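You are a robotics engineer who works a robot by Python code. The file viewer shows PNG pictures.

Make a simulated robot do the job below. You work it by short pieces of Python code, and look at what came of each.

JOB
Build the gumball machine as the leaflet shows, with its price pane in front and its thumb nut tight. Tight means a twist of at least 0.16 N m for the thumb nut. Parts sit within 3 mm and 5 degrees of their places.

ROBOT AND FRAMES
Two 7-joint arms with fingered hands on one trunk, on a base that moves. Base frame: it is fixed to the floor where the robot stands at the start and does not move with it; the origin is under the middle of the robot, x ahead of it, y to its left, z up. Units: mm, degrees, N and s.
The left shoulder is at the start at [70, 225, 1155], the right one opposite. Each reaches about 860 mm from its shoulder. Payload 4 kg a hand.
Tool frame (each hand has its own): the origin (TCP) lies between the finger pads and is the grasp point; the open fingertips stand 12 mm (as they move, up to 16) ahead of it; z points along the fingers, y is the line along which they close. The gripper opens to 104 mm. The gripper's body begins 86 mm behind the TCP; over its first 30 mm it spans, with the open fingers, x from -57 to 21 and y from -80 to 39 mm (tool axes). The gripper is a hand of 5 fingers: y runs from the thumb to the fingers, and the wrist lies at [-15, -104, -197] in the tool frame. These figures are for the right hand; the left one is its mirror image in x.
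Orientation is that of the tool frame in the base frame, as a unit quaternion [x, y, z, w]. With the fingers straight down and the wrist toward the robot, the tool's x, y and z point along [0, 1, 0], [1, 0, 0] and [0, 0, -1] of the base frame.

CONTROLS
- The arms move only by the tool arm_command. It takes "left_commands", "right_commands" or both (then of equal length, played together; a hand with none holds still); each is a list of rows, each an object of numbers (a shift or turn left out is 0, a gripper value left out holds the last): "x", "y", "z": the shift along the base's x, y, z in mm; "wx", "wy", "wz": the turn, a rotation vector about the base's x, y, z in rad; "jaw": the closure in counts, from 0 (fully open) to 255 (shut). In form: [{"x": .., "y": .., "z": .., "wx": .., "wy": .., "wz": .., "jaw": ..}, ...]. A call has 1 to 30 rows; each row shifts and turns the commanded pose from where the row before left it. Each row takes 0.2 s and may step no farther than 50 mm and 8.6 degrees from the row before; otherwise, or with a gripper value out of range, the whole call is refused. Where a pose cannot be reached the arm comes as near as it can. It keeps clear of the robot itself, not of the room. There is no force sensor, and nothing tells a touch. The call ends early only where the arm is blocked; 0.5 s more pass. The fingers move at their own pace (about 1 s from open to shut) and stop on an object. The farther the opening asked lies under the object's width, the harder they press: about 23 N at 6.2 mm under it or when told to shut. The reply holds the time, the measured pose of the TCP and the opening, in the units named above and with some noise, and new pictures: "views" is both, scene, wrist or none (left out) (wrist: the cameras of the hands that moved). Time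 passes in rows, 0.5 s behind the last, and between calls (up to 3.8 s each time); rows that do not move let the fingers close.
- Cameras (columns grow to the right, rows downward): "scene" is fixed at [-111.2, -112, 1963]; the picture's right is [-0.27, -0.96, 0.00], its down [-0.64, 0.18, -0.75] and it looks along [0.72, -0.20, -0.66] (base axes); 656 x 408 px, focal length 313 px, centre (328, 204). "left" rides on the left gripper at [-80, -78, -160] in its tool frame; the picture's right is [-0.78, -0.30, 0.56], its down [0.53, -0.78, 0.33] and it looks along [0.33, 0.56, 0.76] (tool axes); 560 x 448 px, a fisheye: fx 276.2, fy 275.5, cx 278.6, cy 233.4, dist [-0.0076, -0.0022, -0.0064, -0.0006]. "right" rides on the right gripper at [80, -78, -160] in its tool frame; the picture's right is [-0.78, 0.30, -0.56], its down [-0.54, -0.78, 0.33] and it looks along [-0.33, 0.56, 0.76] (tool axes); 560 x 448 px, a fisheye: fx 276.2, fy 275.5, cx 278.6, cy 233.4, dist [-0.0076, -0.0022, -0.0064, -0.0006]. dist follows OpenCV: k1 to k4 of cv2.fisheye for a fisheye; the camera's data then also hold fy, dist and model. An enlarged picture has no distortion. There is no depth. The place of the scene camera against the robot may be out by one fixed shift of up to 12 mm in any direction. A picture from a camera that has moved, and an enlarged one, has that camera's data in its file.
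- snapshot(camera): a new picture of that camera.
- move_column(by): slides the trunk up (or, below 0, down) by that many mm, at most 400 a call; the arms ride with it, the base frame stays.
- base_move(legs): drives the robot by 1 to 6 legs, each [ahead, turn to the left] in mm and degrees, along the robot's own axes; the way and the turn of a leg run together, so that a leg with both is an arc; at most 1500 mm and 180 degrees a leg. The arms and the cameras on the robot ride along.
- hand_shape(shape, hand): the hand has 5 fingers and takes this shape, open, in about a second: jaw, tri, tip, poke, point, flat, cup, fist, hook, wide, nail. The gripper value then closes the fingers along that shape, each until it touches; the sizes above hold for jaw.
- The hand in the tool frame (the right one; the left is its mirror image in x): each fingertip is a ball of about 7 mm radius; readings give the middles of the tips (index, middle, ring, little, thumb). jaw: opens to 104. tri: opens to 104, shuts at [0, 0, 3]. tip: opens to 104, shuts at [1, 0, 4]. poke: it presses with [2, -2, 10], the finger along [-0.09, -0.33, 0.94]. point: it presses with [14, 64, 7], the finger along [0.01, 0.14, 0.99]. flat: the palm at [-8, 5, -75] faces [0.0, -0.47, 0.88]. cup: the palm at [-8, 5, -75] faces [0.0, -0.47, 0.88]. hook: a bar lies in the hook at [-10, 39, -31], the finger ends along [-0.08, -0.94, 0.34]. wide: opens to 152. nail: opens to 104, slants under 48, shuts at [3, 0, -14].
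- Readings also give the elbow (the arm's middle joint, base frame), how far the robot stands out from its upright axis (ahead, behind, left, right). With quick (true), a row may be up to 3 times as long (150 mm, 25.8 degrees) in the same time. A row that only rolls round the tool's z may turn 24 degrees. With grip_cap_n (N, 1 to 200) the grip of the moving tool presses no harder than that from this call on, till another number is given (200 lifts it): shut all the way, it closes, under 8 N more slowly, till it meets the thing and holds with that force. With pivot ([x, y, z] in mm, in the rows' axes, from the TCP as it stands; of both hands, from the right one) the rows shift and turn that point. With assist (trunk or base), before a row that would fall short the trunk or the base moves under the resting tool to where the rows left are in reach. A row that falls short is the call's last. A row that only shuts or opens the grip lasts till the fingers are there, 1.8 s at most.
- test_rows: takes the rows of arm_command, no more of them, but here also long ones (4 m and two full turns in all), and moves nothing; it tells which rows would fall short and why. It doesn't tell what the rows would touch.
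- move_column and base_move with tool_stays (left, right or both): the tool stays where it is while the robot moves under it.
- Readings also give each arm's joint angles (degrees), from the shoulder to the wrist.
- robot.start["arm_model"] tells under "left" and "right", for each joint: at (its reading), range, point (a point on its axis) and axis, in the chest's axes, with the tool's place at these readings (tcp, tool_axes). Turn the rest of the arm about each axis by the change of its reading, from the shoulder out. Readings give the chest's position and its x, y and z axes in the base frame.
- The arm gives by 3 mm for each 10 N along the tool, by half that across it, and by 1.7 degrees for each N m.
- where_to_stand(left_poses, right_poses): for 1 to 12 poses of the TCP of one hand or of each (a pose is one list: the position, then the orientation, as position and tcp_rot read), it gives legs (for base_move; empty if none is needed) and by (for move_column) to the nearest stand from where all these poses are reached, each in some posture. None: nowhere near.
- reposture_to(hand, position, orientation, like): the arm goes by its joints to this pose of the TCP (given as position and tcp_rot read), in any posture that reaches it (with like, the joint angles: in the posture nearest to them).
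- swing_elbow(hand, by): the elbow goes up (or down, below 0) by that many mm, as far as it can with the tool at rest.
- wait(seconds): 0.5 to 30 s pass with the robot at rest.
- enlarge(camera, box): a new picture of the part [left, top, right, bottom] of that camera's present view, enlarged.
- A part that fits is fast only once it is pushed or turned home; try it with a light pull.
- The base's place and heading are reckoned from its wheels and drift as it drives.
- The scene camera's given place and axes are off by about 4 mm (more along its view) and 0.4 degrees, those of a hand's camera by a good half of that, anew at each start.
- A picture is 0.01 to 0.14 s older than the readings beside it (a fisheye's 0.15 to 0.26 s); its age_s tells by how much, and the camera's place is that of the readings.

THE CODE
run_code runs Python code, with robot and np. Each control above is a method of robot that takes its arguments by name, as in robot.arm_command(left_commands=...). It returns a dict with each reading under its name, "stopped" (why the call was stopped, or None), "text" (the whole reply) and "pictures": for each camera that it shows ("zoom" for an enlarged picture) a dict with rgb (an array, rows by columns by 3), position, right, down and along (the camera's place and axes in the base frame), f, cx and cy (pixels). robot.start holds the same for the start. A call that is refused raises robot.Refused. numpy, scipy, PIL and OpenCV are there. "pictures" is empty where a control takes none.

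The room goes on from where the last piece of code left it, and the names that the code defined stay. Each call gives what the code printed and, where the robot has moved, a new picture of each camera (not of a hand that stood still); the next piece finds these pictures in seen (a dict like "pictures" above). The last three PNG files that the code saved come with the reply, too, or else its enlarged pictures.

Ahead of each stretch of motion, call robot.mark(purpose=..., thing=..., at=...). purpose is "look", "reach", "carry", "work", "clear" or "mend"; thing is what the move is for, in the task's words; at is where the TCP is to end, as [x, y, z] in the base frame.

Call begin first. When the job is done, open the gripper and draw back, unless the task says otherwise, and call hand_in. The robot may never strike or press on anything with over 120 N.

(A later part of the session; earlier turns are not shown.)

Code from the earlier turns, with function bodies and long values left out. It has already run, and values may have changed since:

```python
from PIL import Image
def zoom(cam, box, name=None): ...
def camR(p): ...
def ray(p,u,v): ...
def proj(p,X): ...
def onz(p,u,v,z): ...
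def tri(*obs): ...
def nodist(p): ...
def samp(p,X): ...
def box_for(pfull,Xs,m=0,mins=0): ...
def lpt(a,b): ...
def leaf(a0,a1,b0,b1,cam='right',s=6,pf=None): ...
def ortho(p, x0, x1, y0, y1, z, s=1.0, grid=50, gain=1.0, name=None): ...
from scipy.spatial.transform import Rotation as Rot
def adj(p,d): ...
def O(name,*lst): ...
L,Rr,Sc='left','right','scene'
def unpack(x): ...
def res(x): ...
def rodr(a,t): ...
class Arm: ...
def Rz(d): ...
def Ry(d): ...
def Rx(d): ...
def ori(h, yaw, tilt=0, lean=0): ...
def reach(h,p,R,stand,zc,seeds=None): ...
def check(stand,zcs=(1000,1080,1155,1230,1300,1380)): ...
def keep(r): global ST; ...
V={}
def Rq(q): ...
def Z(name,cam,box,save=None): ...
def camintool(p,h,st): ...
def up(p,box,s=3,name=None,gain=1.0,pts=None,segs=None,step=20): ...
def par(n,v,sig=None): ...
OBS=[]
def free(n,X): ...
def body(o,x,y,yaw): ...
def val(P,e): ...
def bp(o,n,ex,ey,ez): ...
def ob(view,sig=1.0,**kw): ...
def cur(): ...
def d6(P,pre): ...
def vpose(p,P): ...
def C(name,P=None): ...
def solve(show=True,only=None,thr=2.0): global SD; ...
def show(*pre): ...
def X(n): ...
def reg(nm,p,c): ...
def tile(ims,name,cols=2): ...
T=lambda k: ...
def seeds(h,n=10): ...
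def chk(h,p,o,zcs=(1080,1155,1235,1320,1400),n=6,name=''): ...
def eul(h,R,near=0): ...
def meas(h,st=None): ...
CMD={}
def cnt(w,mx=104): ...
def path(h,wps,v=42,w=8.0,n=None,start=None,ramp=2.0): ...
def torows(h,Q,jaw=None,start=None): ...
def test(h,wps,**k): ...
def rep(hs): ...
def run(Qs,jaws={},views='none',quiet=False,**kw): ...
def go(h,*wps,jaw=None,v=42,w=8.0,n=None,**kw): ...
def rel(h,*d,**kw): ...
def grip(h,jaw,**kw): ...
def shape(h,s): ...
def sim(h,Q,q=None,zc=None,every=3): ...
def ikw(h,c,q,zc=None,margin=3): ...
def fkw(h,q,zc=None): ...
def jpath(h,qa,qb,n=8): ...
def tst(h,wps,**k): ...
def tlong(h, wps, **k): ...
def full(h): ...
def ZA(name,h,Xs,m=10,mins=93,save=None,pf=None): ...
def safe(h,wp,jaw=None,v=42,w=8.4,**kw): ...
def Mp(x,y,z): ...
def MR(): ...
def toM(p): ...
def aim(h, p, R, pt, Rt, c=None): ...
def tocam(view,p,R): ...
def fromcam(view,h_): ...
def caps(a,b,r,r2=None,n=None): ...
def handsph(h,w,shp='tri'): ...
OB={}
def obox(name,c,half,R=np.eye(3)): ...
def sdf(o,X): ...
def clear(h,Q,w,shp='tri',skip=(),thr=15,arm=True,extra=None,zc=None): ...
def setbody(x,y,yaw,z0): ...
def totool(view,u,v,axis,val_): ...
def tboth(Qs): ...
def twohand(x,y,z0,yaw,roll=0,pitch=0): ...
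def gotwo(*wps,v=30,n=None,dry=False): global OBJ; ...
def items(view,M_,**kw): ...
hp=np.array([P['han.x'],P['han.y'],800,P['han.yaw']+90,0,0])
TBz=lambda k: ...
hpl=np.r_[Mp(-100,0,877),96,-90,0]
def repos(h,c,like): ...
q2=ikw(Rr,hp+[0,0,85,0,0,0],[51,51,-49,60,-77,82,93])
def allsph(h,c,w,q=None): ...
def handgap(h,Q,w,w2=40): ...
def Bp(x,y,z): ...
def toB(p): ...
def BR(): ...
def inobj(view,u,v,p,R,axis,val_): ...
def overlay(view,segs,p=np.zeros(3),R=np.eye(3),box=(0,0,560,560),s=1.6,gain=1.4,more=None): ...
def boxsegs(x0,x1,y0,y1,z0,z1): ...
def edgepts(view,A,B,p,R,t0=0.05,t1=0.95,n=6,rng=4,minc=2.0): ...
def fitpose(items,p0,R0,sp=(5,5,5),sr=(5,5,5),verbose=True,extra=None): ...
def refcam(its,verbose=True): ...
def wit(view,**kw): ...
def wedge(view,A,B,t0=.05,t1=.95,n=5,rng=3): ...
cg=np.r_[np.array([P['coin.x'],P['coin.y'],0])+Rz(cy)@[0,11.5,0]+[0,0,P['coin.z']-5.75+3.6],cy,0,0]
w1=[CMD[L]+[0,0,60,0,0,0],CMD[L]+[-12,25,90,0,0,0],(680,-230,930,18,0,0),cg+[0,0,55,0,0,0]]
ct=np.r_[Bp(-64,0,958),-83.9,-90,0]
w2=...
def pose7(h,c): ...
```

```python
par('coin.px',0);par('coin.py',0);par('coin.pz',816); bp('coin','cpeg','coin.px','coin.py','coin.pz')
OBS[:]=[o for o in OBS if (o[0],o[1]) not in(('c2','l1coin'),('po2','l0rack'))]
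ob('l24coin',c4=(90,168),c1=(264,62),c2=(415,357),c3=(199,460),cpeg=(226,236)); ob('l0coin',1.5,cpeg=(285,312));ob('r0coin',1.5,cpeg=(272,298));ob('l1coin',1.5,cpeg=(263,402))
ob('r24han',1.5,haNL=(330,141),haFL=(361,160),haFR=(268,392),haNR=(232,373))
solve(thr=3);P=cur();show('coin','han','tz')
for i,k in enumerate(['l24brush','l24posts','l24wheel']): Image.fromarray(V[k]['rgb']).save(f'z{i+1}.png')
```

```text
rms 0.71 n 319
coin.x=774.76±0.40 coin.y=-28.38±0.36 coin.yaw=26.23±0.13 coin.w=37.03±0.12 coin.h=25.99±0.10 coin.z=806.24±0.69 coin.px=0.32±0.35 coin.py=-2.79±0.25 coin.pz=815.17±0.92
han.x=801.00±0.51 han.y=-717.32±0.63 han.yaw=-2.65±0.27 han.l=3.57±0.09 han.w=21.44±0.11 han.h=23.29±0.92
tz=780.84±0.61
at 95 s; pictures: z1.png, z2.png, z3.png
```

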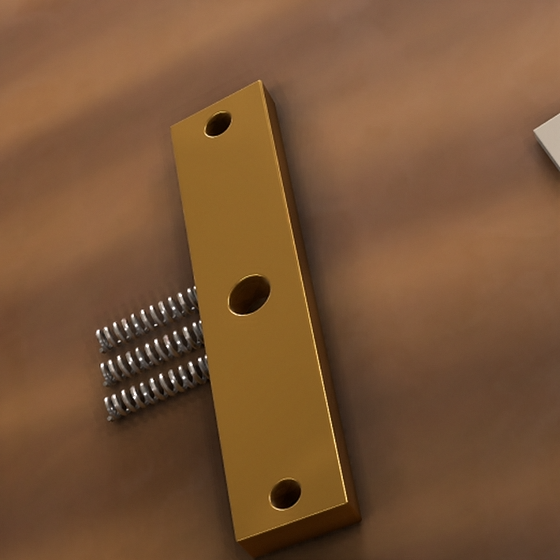

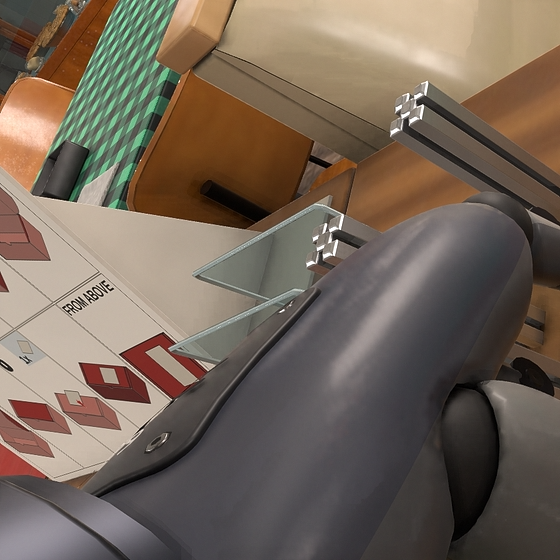

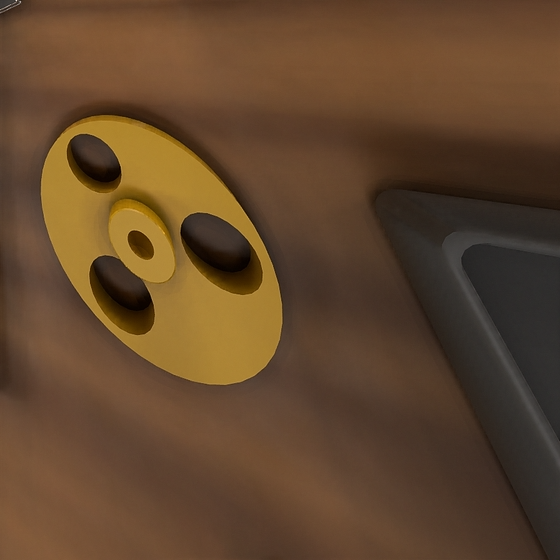

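```python
body('br',919,-27,9)
for k,v in dict(l=60,w=10,z=788,hl=52).items(): par('br.'+k,v)
bp('br','bh',0,0,'br.z');bp('br','bh1','br.hl',0,'br.z');bp('br','bh2','-br.hl',0,'br.z')
for n,sx,sy in [('FL','','' ),('FR','','-'),('NL','-',''),('NR','-','-')]: bp('br','br'+n,sx+'br.l',sy+'br.w','br.z')
bp('br','brNRb','-br.l','-br.w','tz')
ob('l24brush',bh1=(217.5,123.5),bh=(249.5,294),bh2=(285.5,494),brFL=(171,126),brFR=(261,80),brNR=(347,502),brNL=(237,540),brNRb=(361,520))
ob('l24posts',1.5,po3=(411,105),po1=(327,241)); ob('l24wheel',wh=(141,245))
solve(thr=3);P=cur();show('br.','coin.','han.','tz')
cy=P['coin.yaw']; cg=np.r_[np.array([P['coin.x'],P['coin.y'],0])+Rz(cy)@[0,11,0]+[0,0,P['coin.z']-5.75+3.6],cy,0,0]
hp=np.array([P['han.x'],P['han.y'],802,P['han.yaw']+90,0,0]); print(cg,hp)
robot.mark(purpose='reach',thing='coin plate',at=cg[:3].round().tolist())
run({L:path(L,[cg],n=5),Rr:path(Rr,[hp],n=5)})
```

```text
rms 0.72 n 330
  big ('doFN', 'l1door') [ 1.7 -3. ]
br.x=920.33±0.57 br.y=-26.14±0.41 br.yaw=9.10±0.11 br.l=58.80±0.22 br.w=11.71±0.10 br.z=789.49±0.70 br.hl=52.19±0.21
coin.x=774.62±0.38 coin.y=-28.40±0.35 coin.yaw=26.22±0.12 coin.w=36.92±0.11 coin.h=25.92±0.10 coin.z=806.58±0.66 coin.px=0.26±0.35 coin.py=-2.79±0.25 coin.pz=815.60±0.88
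han.x=801.00±0.51 han.y=-717.27±0.63 han.yaw=-2.65±0.27 han.l=3.57±0.09 han.w=21.44±0.11 han.h=23.25±0.91
tz=780.99±0.61
[769.76 -18.54 804.43  26.22   0.     0.  ] [ 801.   -717.27  802.     87.35    0.      0.  ]
left at [770.3 -19.  804.9  26.4   0.3   0. ] err [ 0.5 -0.5  0.5  0.2  0.3  0. ] w 95.8 q [  73.   54. -110.   98.   29.  -56.   99.] elb [ 477.  129. 1168.] zc 1234.1
right at [ 800.5 -716.2  802.8   87.5    0.1    0.1] err [-0.5  1.1  0.8  0.1  0.1  0.1] w 62.6 q [ 48.  44. -50.  48. -79.  79.  83.] elb [ 513. -796. 1081.] zc 1234.1
at 96 s; pictures: scene, right, left
```

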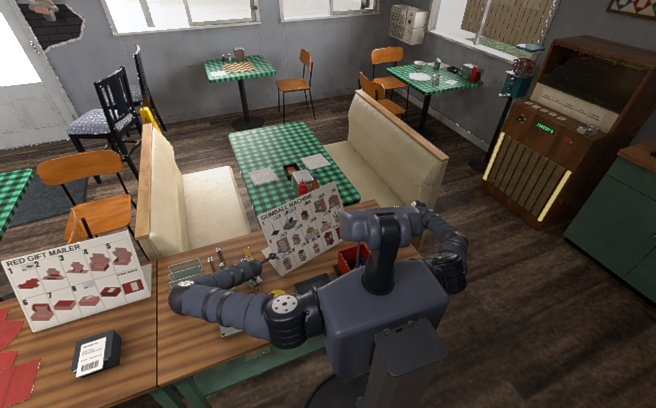

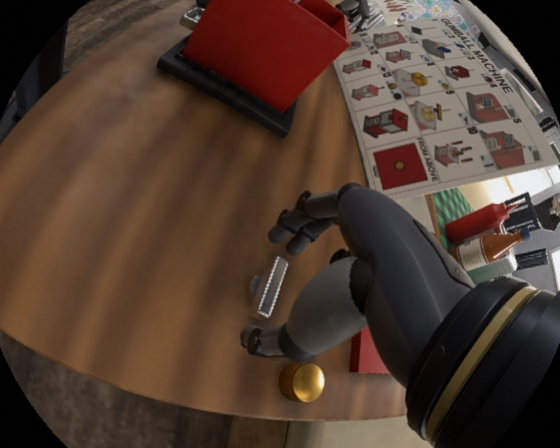

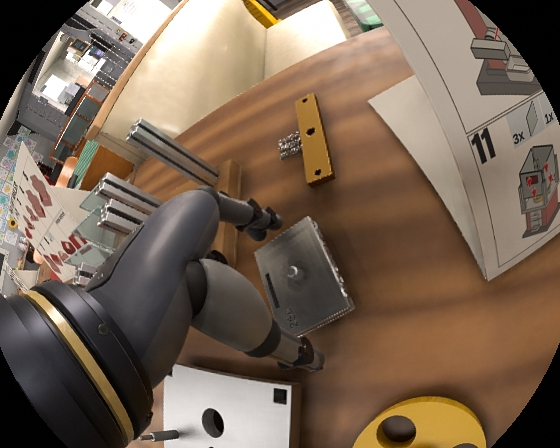

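```python
Z('r25han',Rr,[222,225,352,355]);Z('l25coin',L,[225,195,395,375])
grip(L,255,grip_cap_n=18); grip(Rr,255,grip_cap_n=12)
Z('r26han',Rr,[222,225,352,355]);Z('l26coin',L,[225,195,395,375])
tile([Image.fromarray(V[k]['rgb']) for k in('r25han','r26han','l25coin','l26coin')],'z1.png')
```

```text
left at [770.5 -18.8 804.9  26.4   0.3   0. ] err [ 0.7 -0.3  0.5  0.2  0.3  0. ] w 72.4 q [  73.   54. -110.   98.   29.  -56.   99.] elb [ 477.  129. 1168.] zc 1234.1
tips [[-7.9, 41.3, 4.3], [8.8, 41.8, 3.8], [25.0, -7.4, -55.1], [36.5, -7.6, -62.1], [-0.1, -45.7, 2.7]] 
right at [ 800.7 -716.2  802.4   87.5    0.1    0.1] err [-0.3  1.1  0.4  0.1  0.1  0.1] w 43.1 q [ 48.  44. -50.  48. -79.  79.  83.] elb [ 510. -797. 1082.] zc 1234.1
tips [[8.7, 25.6, 4.5], [-8.5, 30.6, 4.3], [-25.3, -7.0, -56.9], [-36.7, -7.9, -62.7], [0.4, -29.6, 3.4]]
at 99 s; pictures: scene, right, left, z1.png
```

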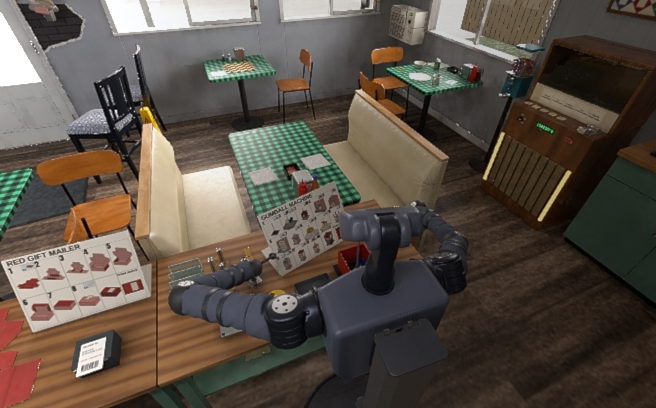

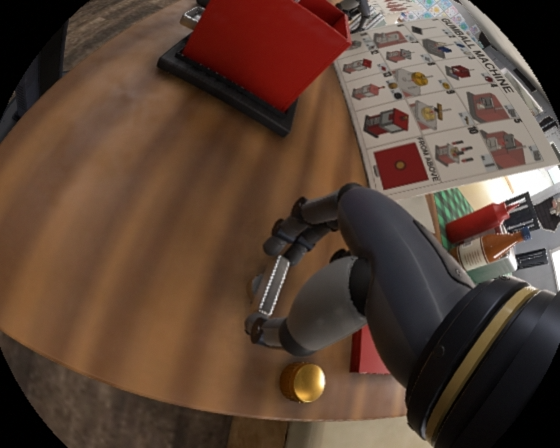

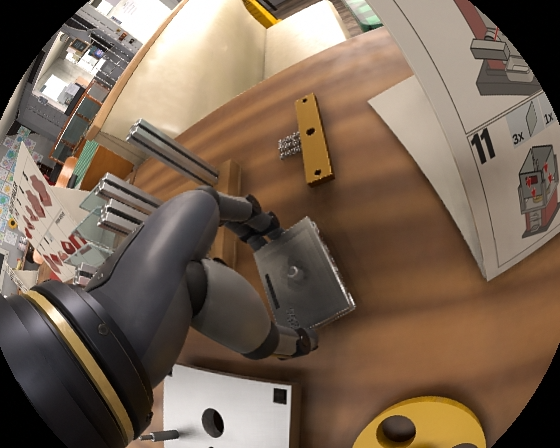

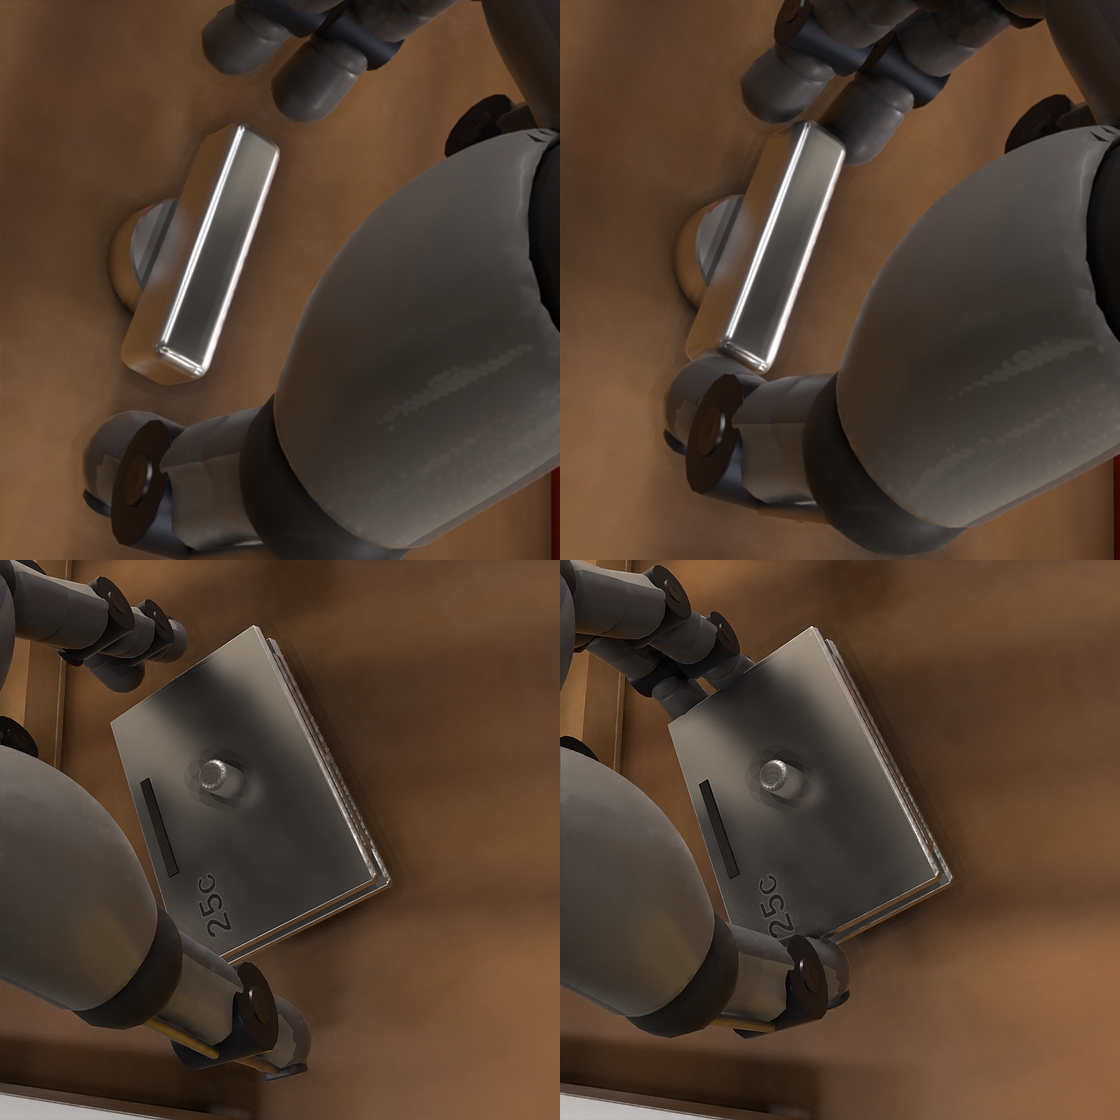

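```python
del OB['handle']
robot.mark(purpose='carry',thing='coin plate',at=Bp(-64,0,925).round().tolist())
ct=np.r_[Bp(-64,0,958),-83.9,-90,0]
w2=[cg+[0,0,70,0,0,0],(680,-200,960,-25,-25,0),(618,-420,985,-78,-62,0),ct+[-3,3,12,0,4,0],ct]
wr=[hp+[0,0,45,0,0,0],(700,-655,865,91,-30,0)]
QL=path(L,w2,w=8); QR=path(Rr,wr,n=14,v=25); print(len(QL))
clear(L,QL,74,thr=22,extra=[(x,y,z,4) for x in(-37,14) for y in(-37,37) for z in (-10,22)]); clear(Rr,QR,46,thr=25)
if tboth({L:QL,Rr:QR}): run({L:QL,Rr:QR})
print(ST['left_fingertips'],ST['right_fingertips'])
```

```text
23
clear: held/table 8@0, held/bodyFL 15@22, held/bodyFR 15@22, held/bodyL 22@22
clear: fing/table 12@0, thumb/table 13@0
every row is in reach
left at [ 621.2 -488.9  958.7  -83.9  -90.     0.4] err [-0.5  0.3  0.7 -0.   0.   0.4] w 66.3 q [  66.   -7. -127.  111.  -34.  -99.   20.] elb [ 589. -176. 1091.] zc 1232.2
right at [ 699.7 -655.7  866.5   90.9  -29.8   -0. ] err [-0.3 -0.7  1.5 -0.1  0.2 -0. ] w 38.1 q [ 17.  78. -44. 110. -76.  32.  88.] elb [ 363. -902. 1156.] zc 1232.2
[[-8.2, 40.7, 4.3], [8.9, 39.5, 4.4], [25.4, -5.6, -64.8], [37.0, -6.1, -71.2], [-1.0, -41.9, 3.2]] [[7.1, 20.7, 3.3], [-8.5, 30.6, 4.3], [-25.1, -4.1, -66.3], [-36.9, -5.0, -71.5], [-0.2, -27.2, 2.8]]
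at 105 s; pictures: scene, right, left
```

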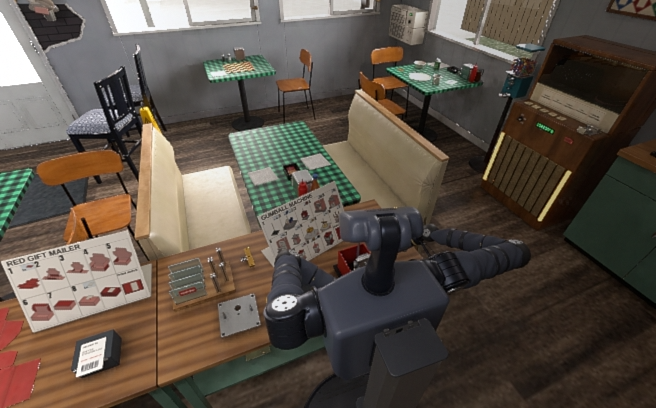

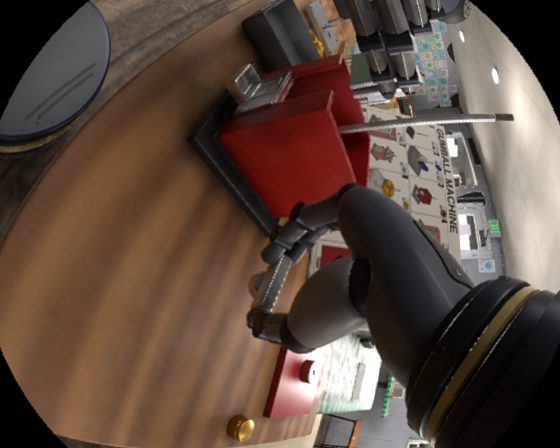

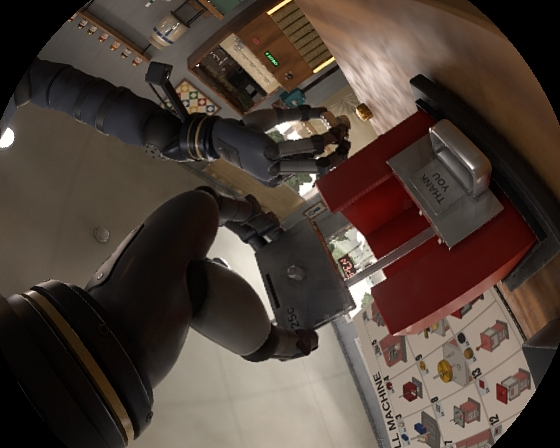

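```python
Z('l27coin',L,[245,165,425,345]);Z('r27coin',Rr,[300,30,420,150]);Z('r27han',Rr,[222,225,352,355]);Z('l27body',L,[370,70,560,340])
tile([up(V[k],[0,0,560,560],1.6,gain=1.6,step=50) for k in('l27coin','r27coin')],'z1.png')
tile([up(V[k],[0,0,560,560],1.6,gain=1.4,step=50) for k in('r27han','l27body')],'z2.png')
```

```text
at 105 s; pictures: z1.png, z2.png
```

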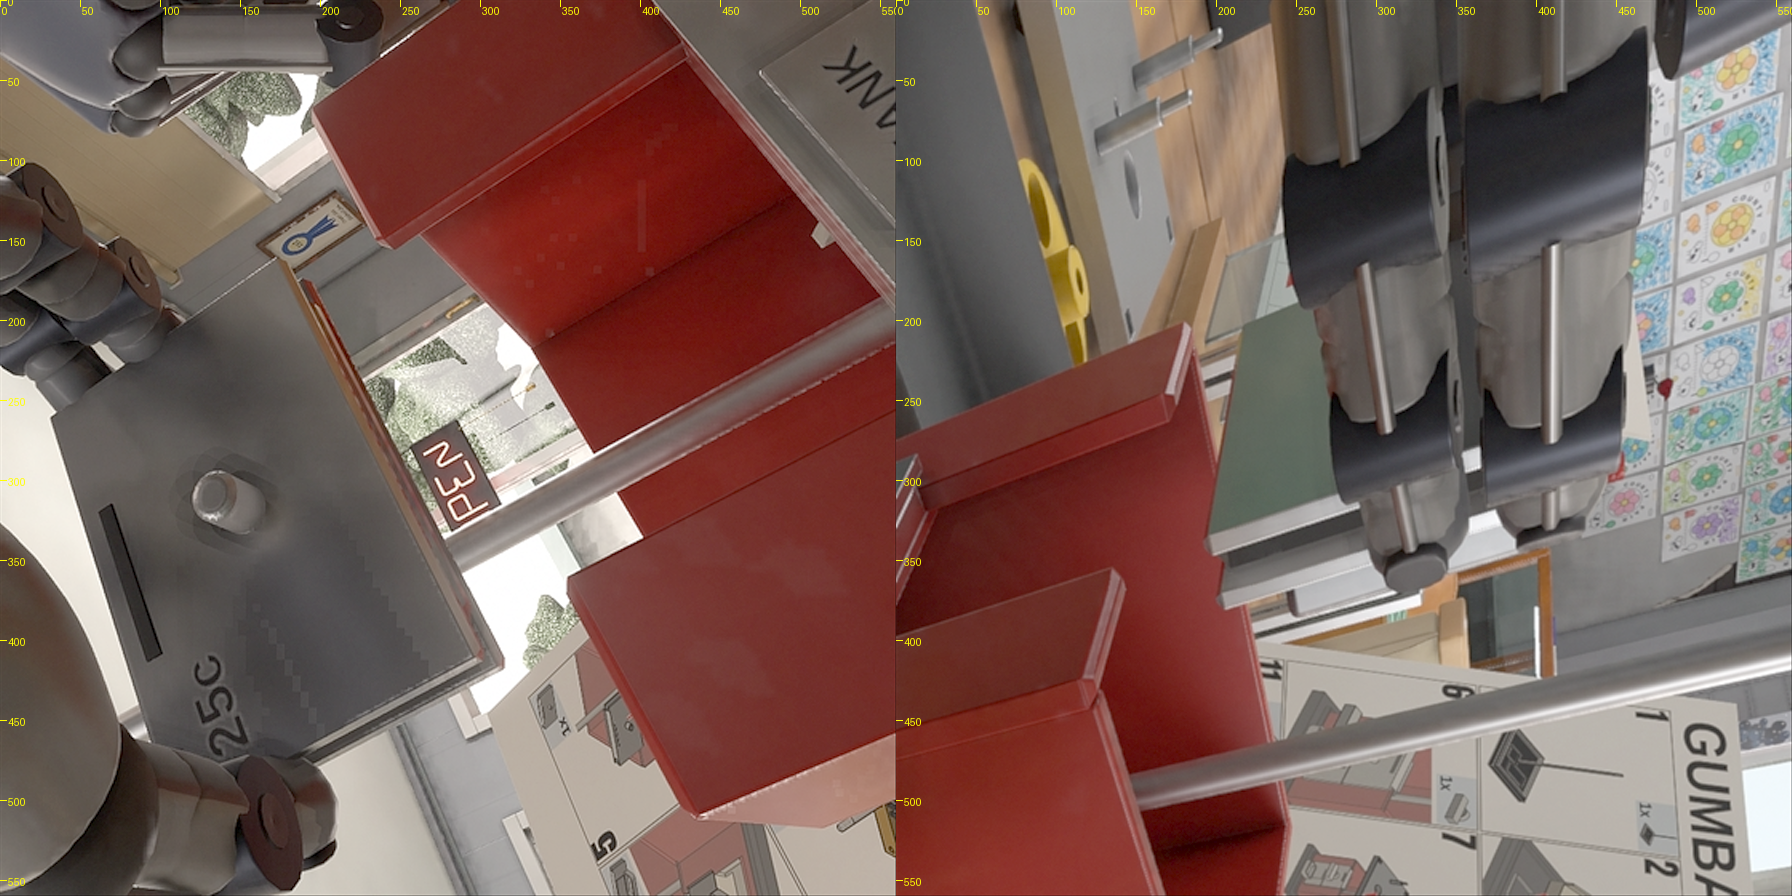

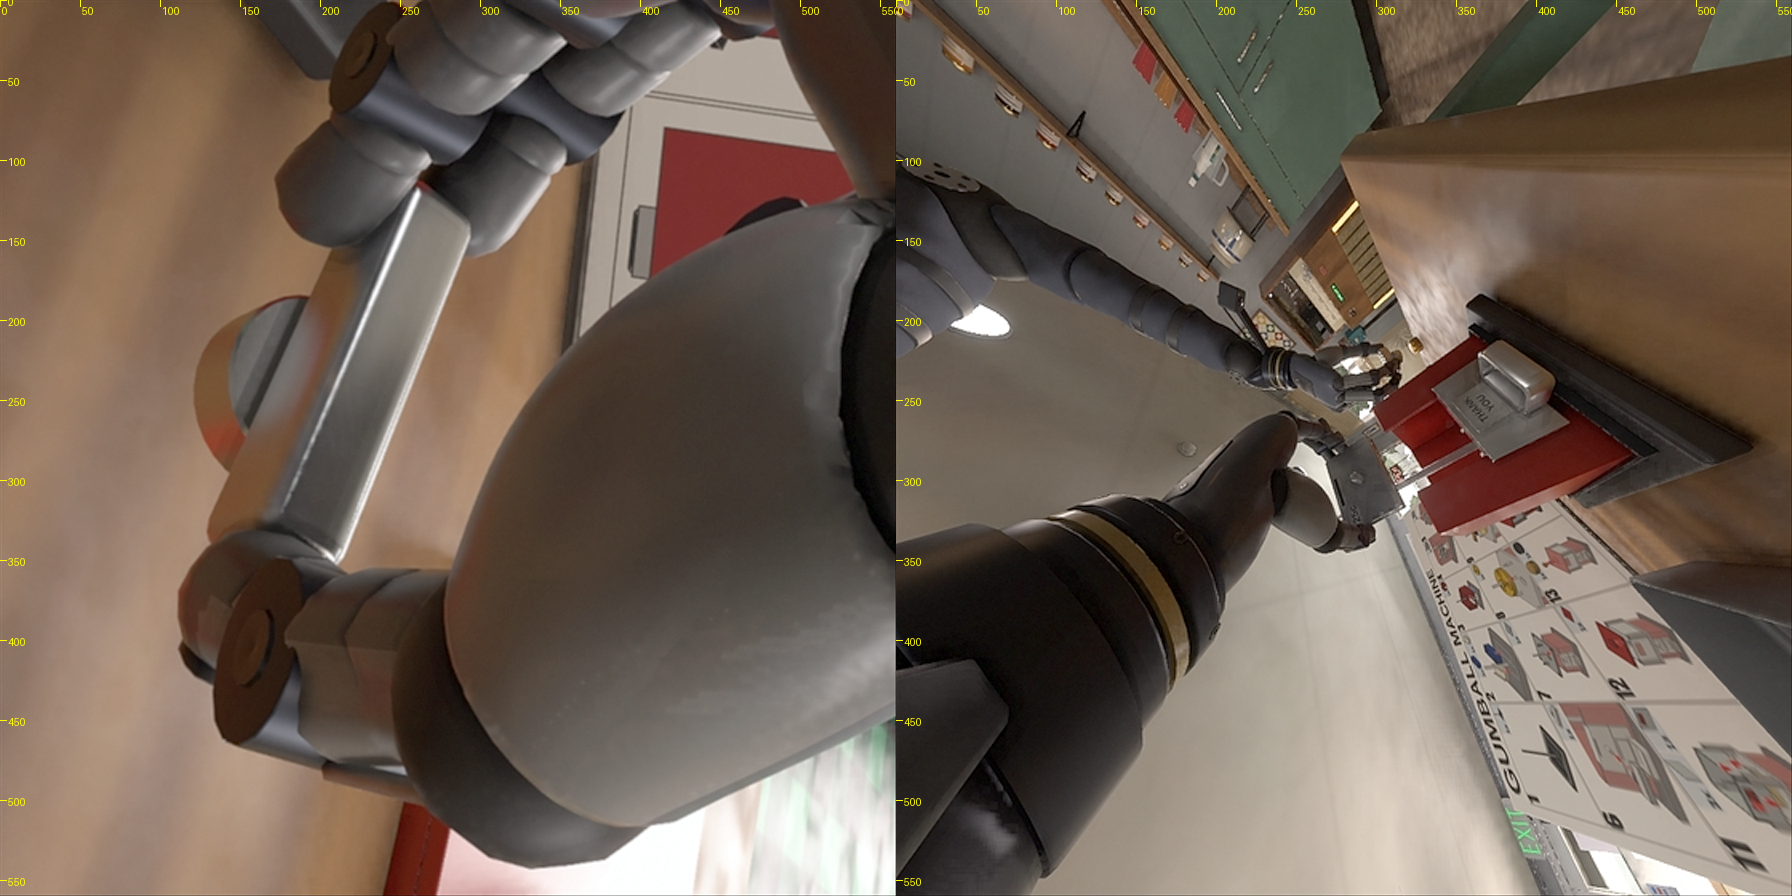

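```python
ob('l27coin',BOR=(198.8,65),BIR=(239.4,148.8),BIL=(360.6,359.4),BOL=(439.4,508.1))
ob('r27coin',BIR=(135.6,355),BOR=(113.8,425),BIL=(166.9,246.3),BOL=(179.4,201.9))
solve(thr=2.8);P=cur();show('B.','bod.')
cw,ch,tt=P['coin.w'],2*P['coin.h'],5.75
CM=dict(TR=(-tt,-cw,ch),TL=(-tt,cw,ch),BR=(-tt,-cw,0),BL=(-tt,cw,0),bBR=(tt,-cw,0),bBL=(tt,cw,0),peg=(-tt-(P['coin.pz']-P['coin.z']),0,ch/2+P['coin.py']))
it=items('l27coin',CM,TR=(31.9,261.3),BR=(173.8,161.3),BL=(296.3,412.5),peg=(133.8,307.5))+items('r27coin',CM,BR=(194.4,335),BL=(216.9,203.1),bBR=(203.8,380))
p,R=fitpose(it,Bp(-60.5,0,921),BR(),sr=(2,2,2),verbose=False)
ed=edgepts('l27coin',CM['TR'],CM['TL'],p,R,0.05,0.7,rng=3)+edgepts('r27coin',CM['BR'],CM['TR'],p,R,0.03,0.3,n=4,rng=4)
p,R=fitpose(it+ed,p,R,sr=(2,2,2)); print(toB(p))
more=[[X('BOR'),X('BIR'),X('BsR'),X('BsL'),X('BIL'),X('BOL')]]
tile([overlay(k,boxsegs(-tt,tt,-cw,cw,0,ch),p,R,more=more) for k in('l27coin','r27coin')],'z1.png')
```

```text
rms 0.74 n 338
  big ('doFN', 'l1door') [ 1.7 -3. ]
  big ('BOR', 'l23door') [3.1 1.9]
  big ('BIR', 'l27coin') [ 3.8 -0.5]
B.x=685.53±0.31 B.y=-482.19±0.31 B.yaw=6.16±0.13 B.z=796.06±0.52
bod.x=677.44±0.42 bod.y=-666.88±0.39 bod.yaw=-5.44±0.11 bod.a=62.63±0.11 bod.h=109.49±0.81 bod.s=30.82±0.09 bod.sill=12.14±0.26 bod.hc=108.44±0.28 bod.t=4.39±0.31
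pose [ 625.34 -489.53  921.17] rpy [-1.16 -0.55  7.01] sd [0.19 0.19 0.15 0.24 0.35 0.31] 
 res [-0.4 -1.8  0.3 -1.   1.4 -1.4  0.1  1.7  1.   0.6  2.2 -1.2  1.8 -0.3  0.6  0.5  0.4  0.3  0.2 -0.  -0.4  0.2  0.4  0.6]
[-60.63  -0.84 921.17]
at 105 s; pictures: z1.png
```

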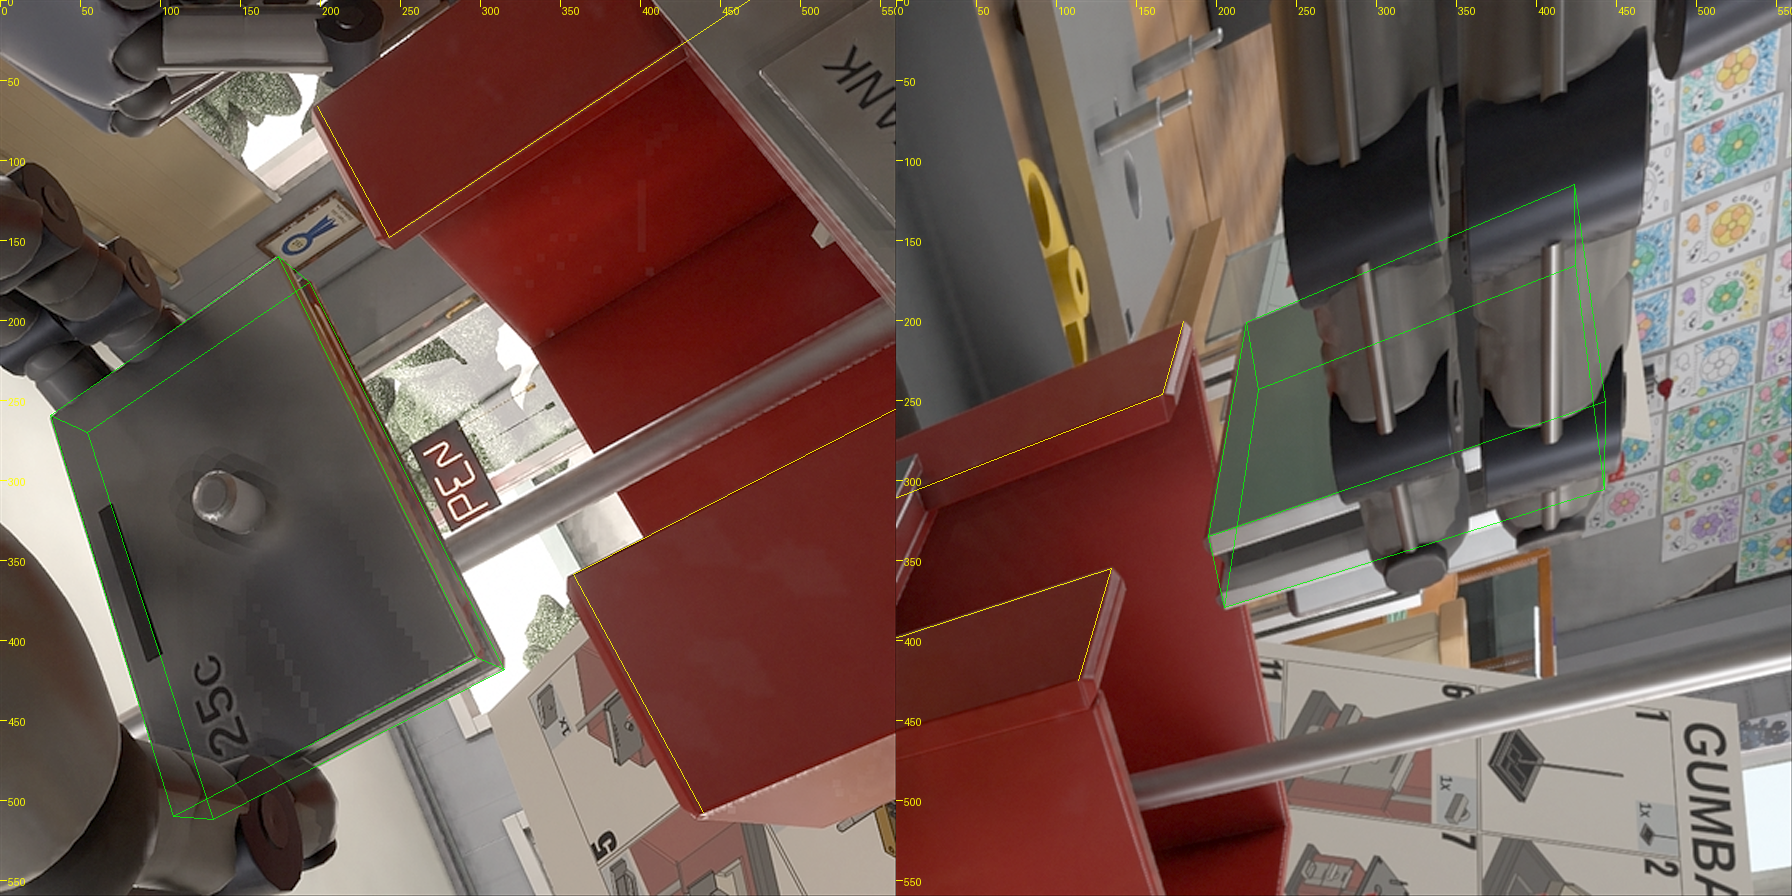

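```python
held=tocam('l27coin',p,R)
c=aim(L,p,R,Bp(-60.45,0,909.5),BR()); print(c-CMD[L])
go(L,c+[0,0,4,0,0,0],c,v=6,w=1.5)
```

```text
[  0.53   0.21 -11.63  -0.85   0.57  -1.15]
left at [ 621.1 -489.5  947.2  -84.8  -89.5   -0.8] err [-1.1 -0.5  0.8 -0.1 -0.   0.3] w 66.3 q [  60.   -3. -124.  110.  -38.  -93.   15.] elb [ 576. -154. 1064.] zc 1234.5
at 106 s; pictures: scene, left
```

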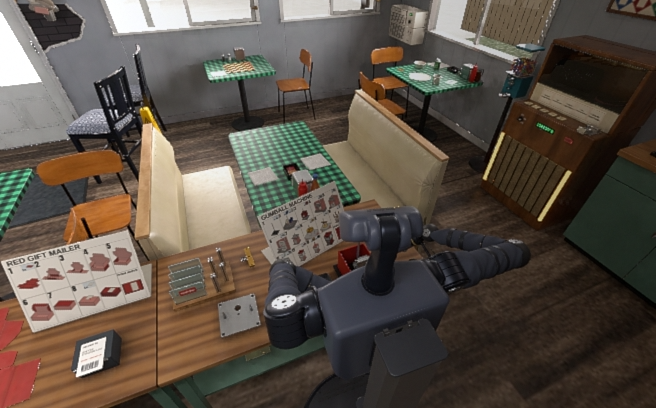

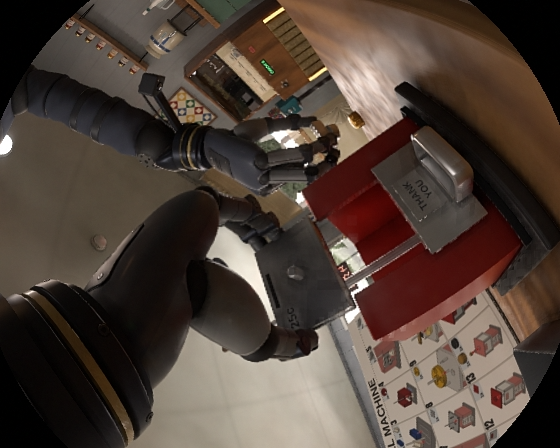

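```python
Z('l28coin',L,[245,165,425,345]);Z('r28coin',Rr,[300,30,420,150])
for w in('l28coin','r28coin'):
    for rg in (7,3):
        refcam(wedge(w,'BIL','BsL',.03,.4,rng=rg)+wedge(w,'BIR','BsR',.03,.4,rng=rg)+wedge(w,'BOR',Bp(-62.63,-62.63,800),.03,.4,rng=rg)+wedge(w,'BOL',Bp(-62.63,62.63,800),.03,.4,rng=rg)+(wedge(w,'BOL','BIL',rng=rg)+wedge(w,'BOR','BIR',rng=rg) if w[0]=='r' else []),verbose=rg==3)
p,R=fromcam('l28coin',held); print(toB(p),Rot.from_matrix(R).as_euler('xyz',degrees=True))
tile([overlay(k,boxsegs(-tt,tt,-cw,cw,0,ch),p,R,more=more) for k in('l28coin','r28coin')],'z1.png')
```

```text
st39left [-0.04 -0.52  0.99  0.04 -0.02  0.04] res [-0.2 -0.3  1.6  1.5  1.3  0.3 -0.   0.  -0.1 -0.1 -0.7 -0.4 -0.3 -0.6 -0.1 -0.2 -0.3 -0.4]
st39right [-0.35  0.46  0.01 -0.08  0.02  0.09] res [ 0.6  0.3  0.3  0.2  0.2  0.3  0.3  0.2  0.2  0.2 -1.   0.5  0.5 -0.9 -0.7 -1.1 -0.9  0.3  0.8  0.1 -0.  -0.1 -0.1  0.2  0.2  0.2  0.3 -0.2]
[-59.87   0.21 909.26] [0.13 0.02 6.  ]
at 106 s; pictures: z1.png
```

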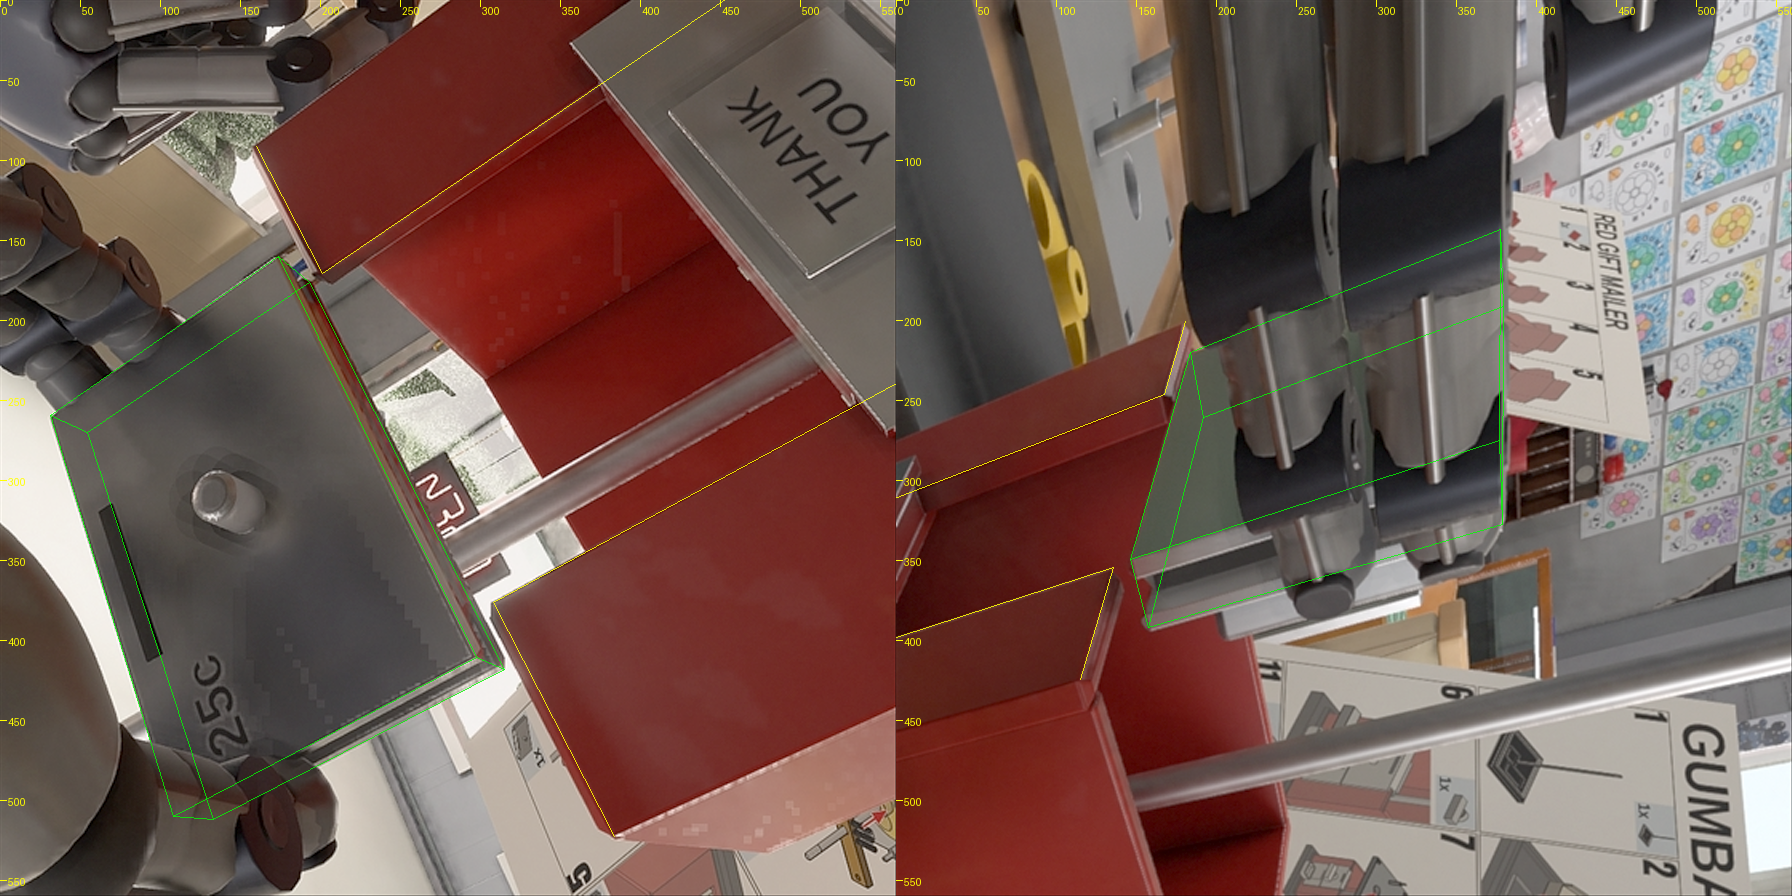

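```python
d=BR()@[-0.45,-0.15,0]
go(L,CMD[L]+[d[0],d[1],-2,0,0,0],CMD[L]+[d[0],d[1],-20.5,0,0,0],v=4)
Z('l29coin',L,[245,165,425,345]);Z('r29coin',Rr,[300,30,420,150])
tile([up(V[k],[0,0,560,560],1.2,gain=1.5,step=50) for k in('l29coin','r29coin')],'z1.png')
```

```text
left at [ 623.4 -488.6  926.2  -85.   -89.5   -0.8] err [ 1.6  0.6  0.3 -0.2 -0.   0.3] w 66.3 q [  49.    3. -117.  107.  -48.  -84.    9.] elb [ 539. -124. 1008.] zc 1234.9
at 108 s; pictures: scene, left, z1.png
```

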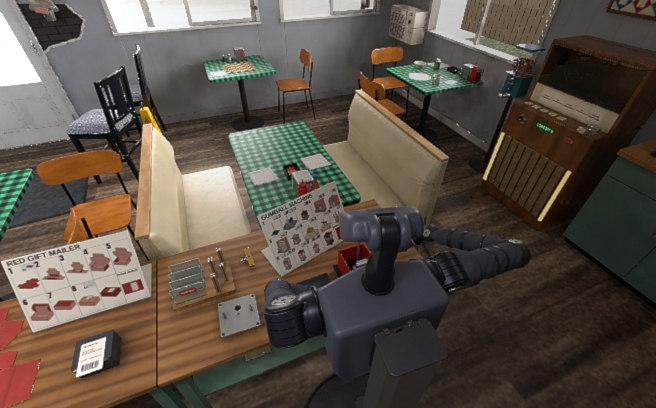

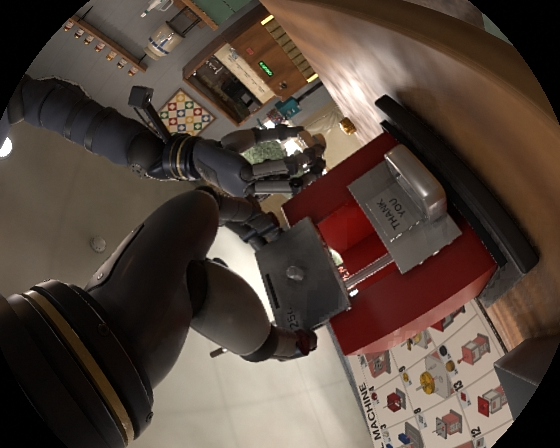

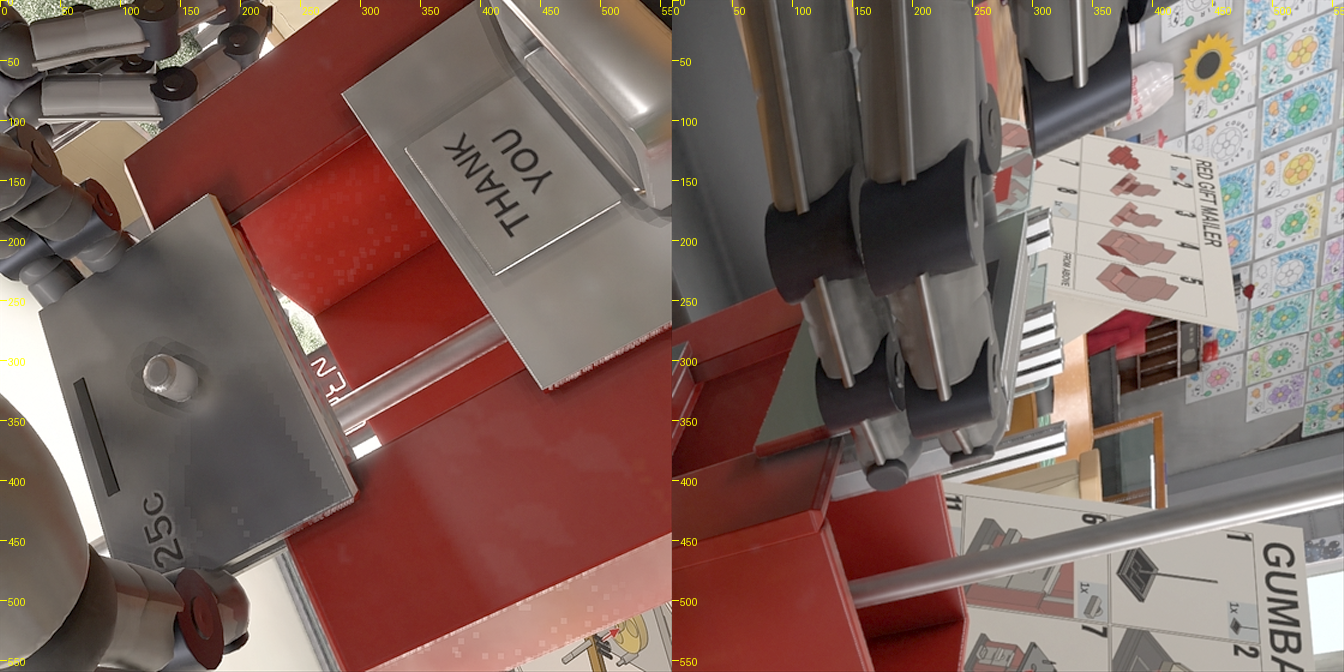

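```python
robot.mark(purpose='clear',thing='coin plate',at=[600,-400,980])
grip(L,cnt(90,102))
Z('l30coin',L,[275,110,475,350]);Z('r30coin',Rr,[240,30,380,170])
tile([overlay(k,boxsegs(-tt,tt,-cw,cw,0,ch),Bp(-60.45,0,852),BR(),more=more) for k in('l30coin','r30coin')],'z1.png')
```

```text
left at [ 620.2 -490.3  926.   -85.   -89.5   -0.8] err [-1.6 -1.1  0.1 -0.2 -0.   0.3] w 91.5 q [  49.    3. -117.  107.  -48.  -84.    9.] elb [ 539. -124. 1008.] zc 1234.9
tips [[-9.1, 51.5, 3.7], [8.8, 52.0, 5.1], [25.2, -6.9, -58.0], [35.9, -9.8, -61.6], [-0.5, -52.8, 2.5]]
at 109 s; pictures: scene, left, z1.png
```

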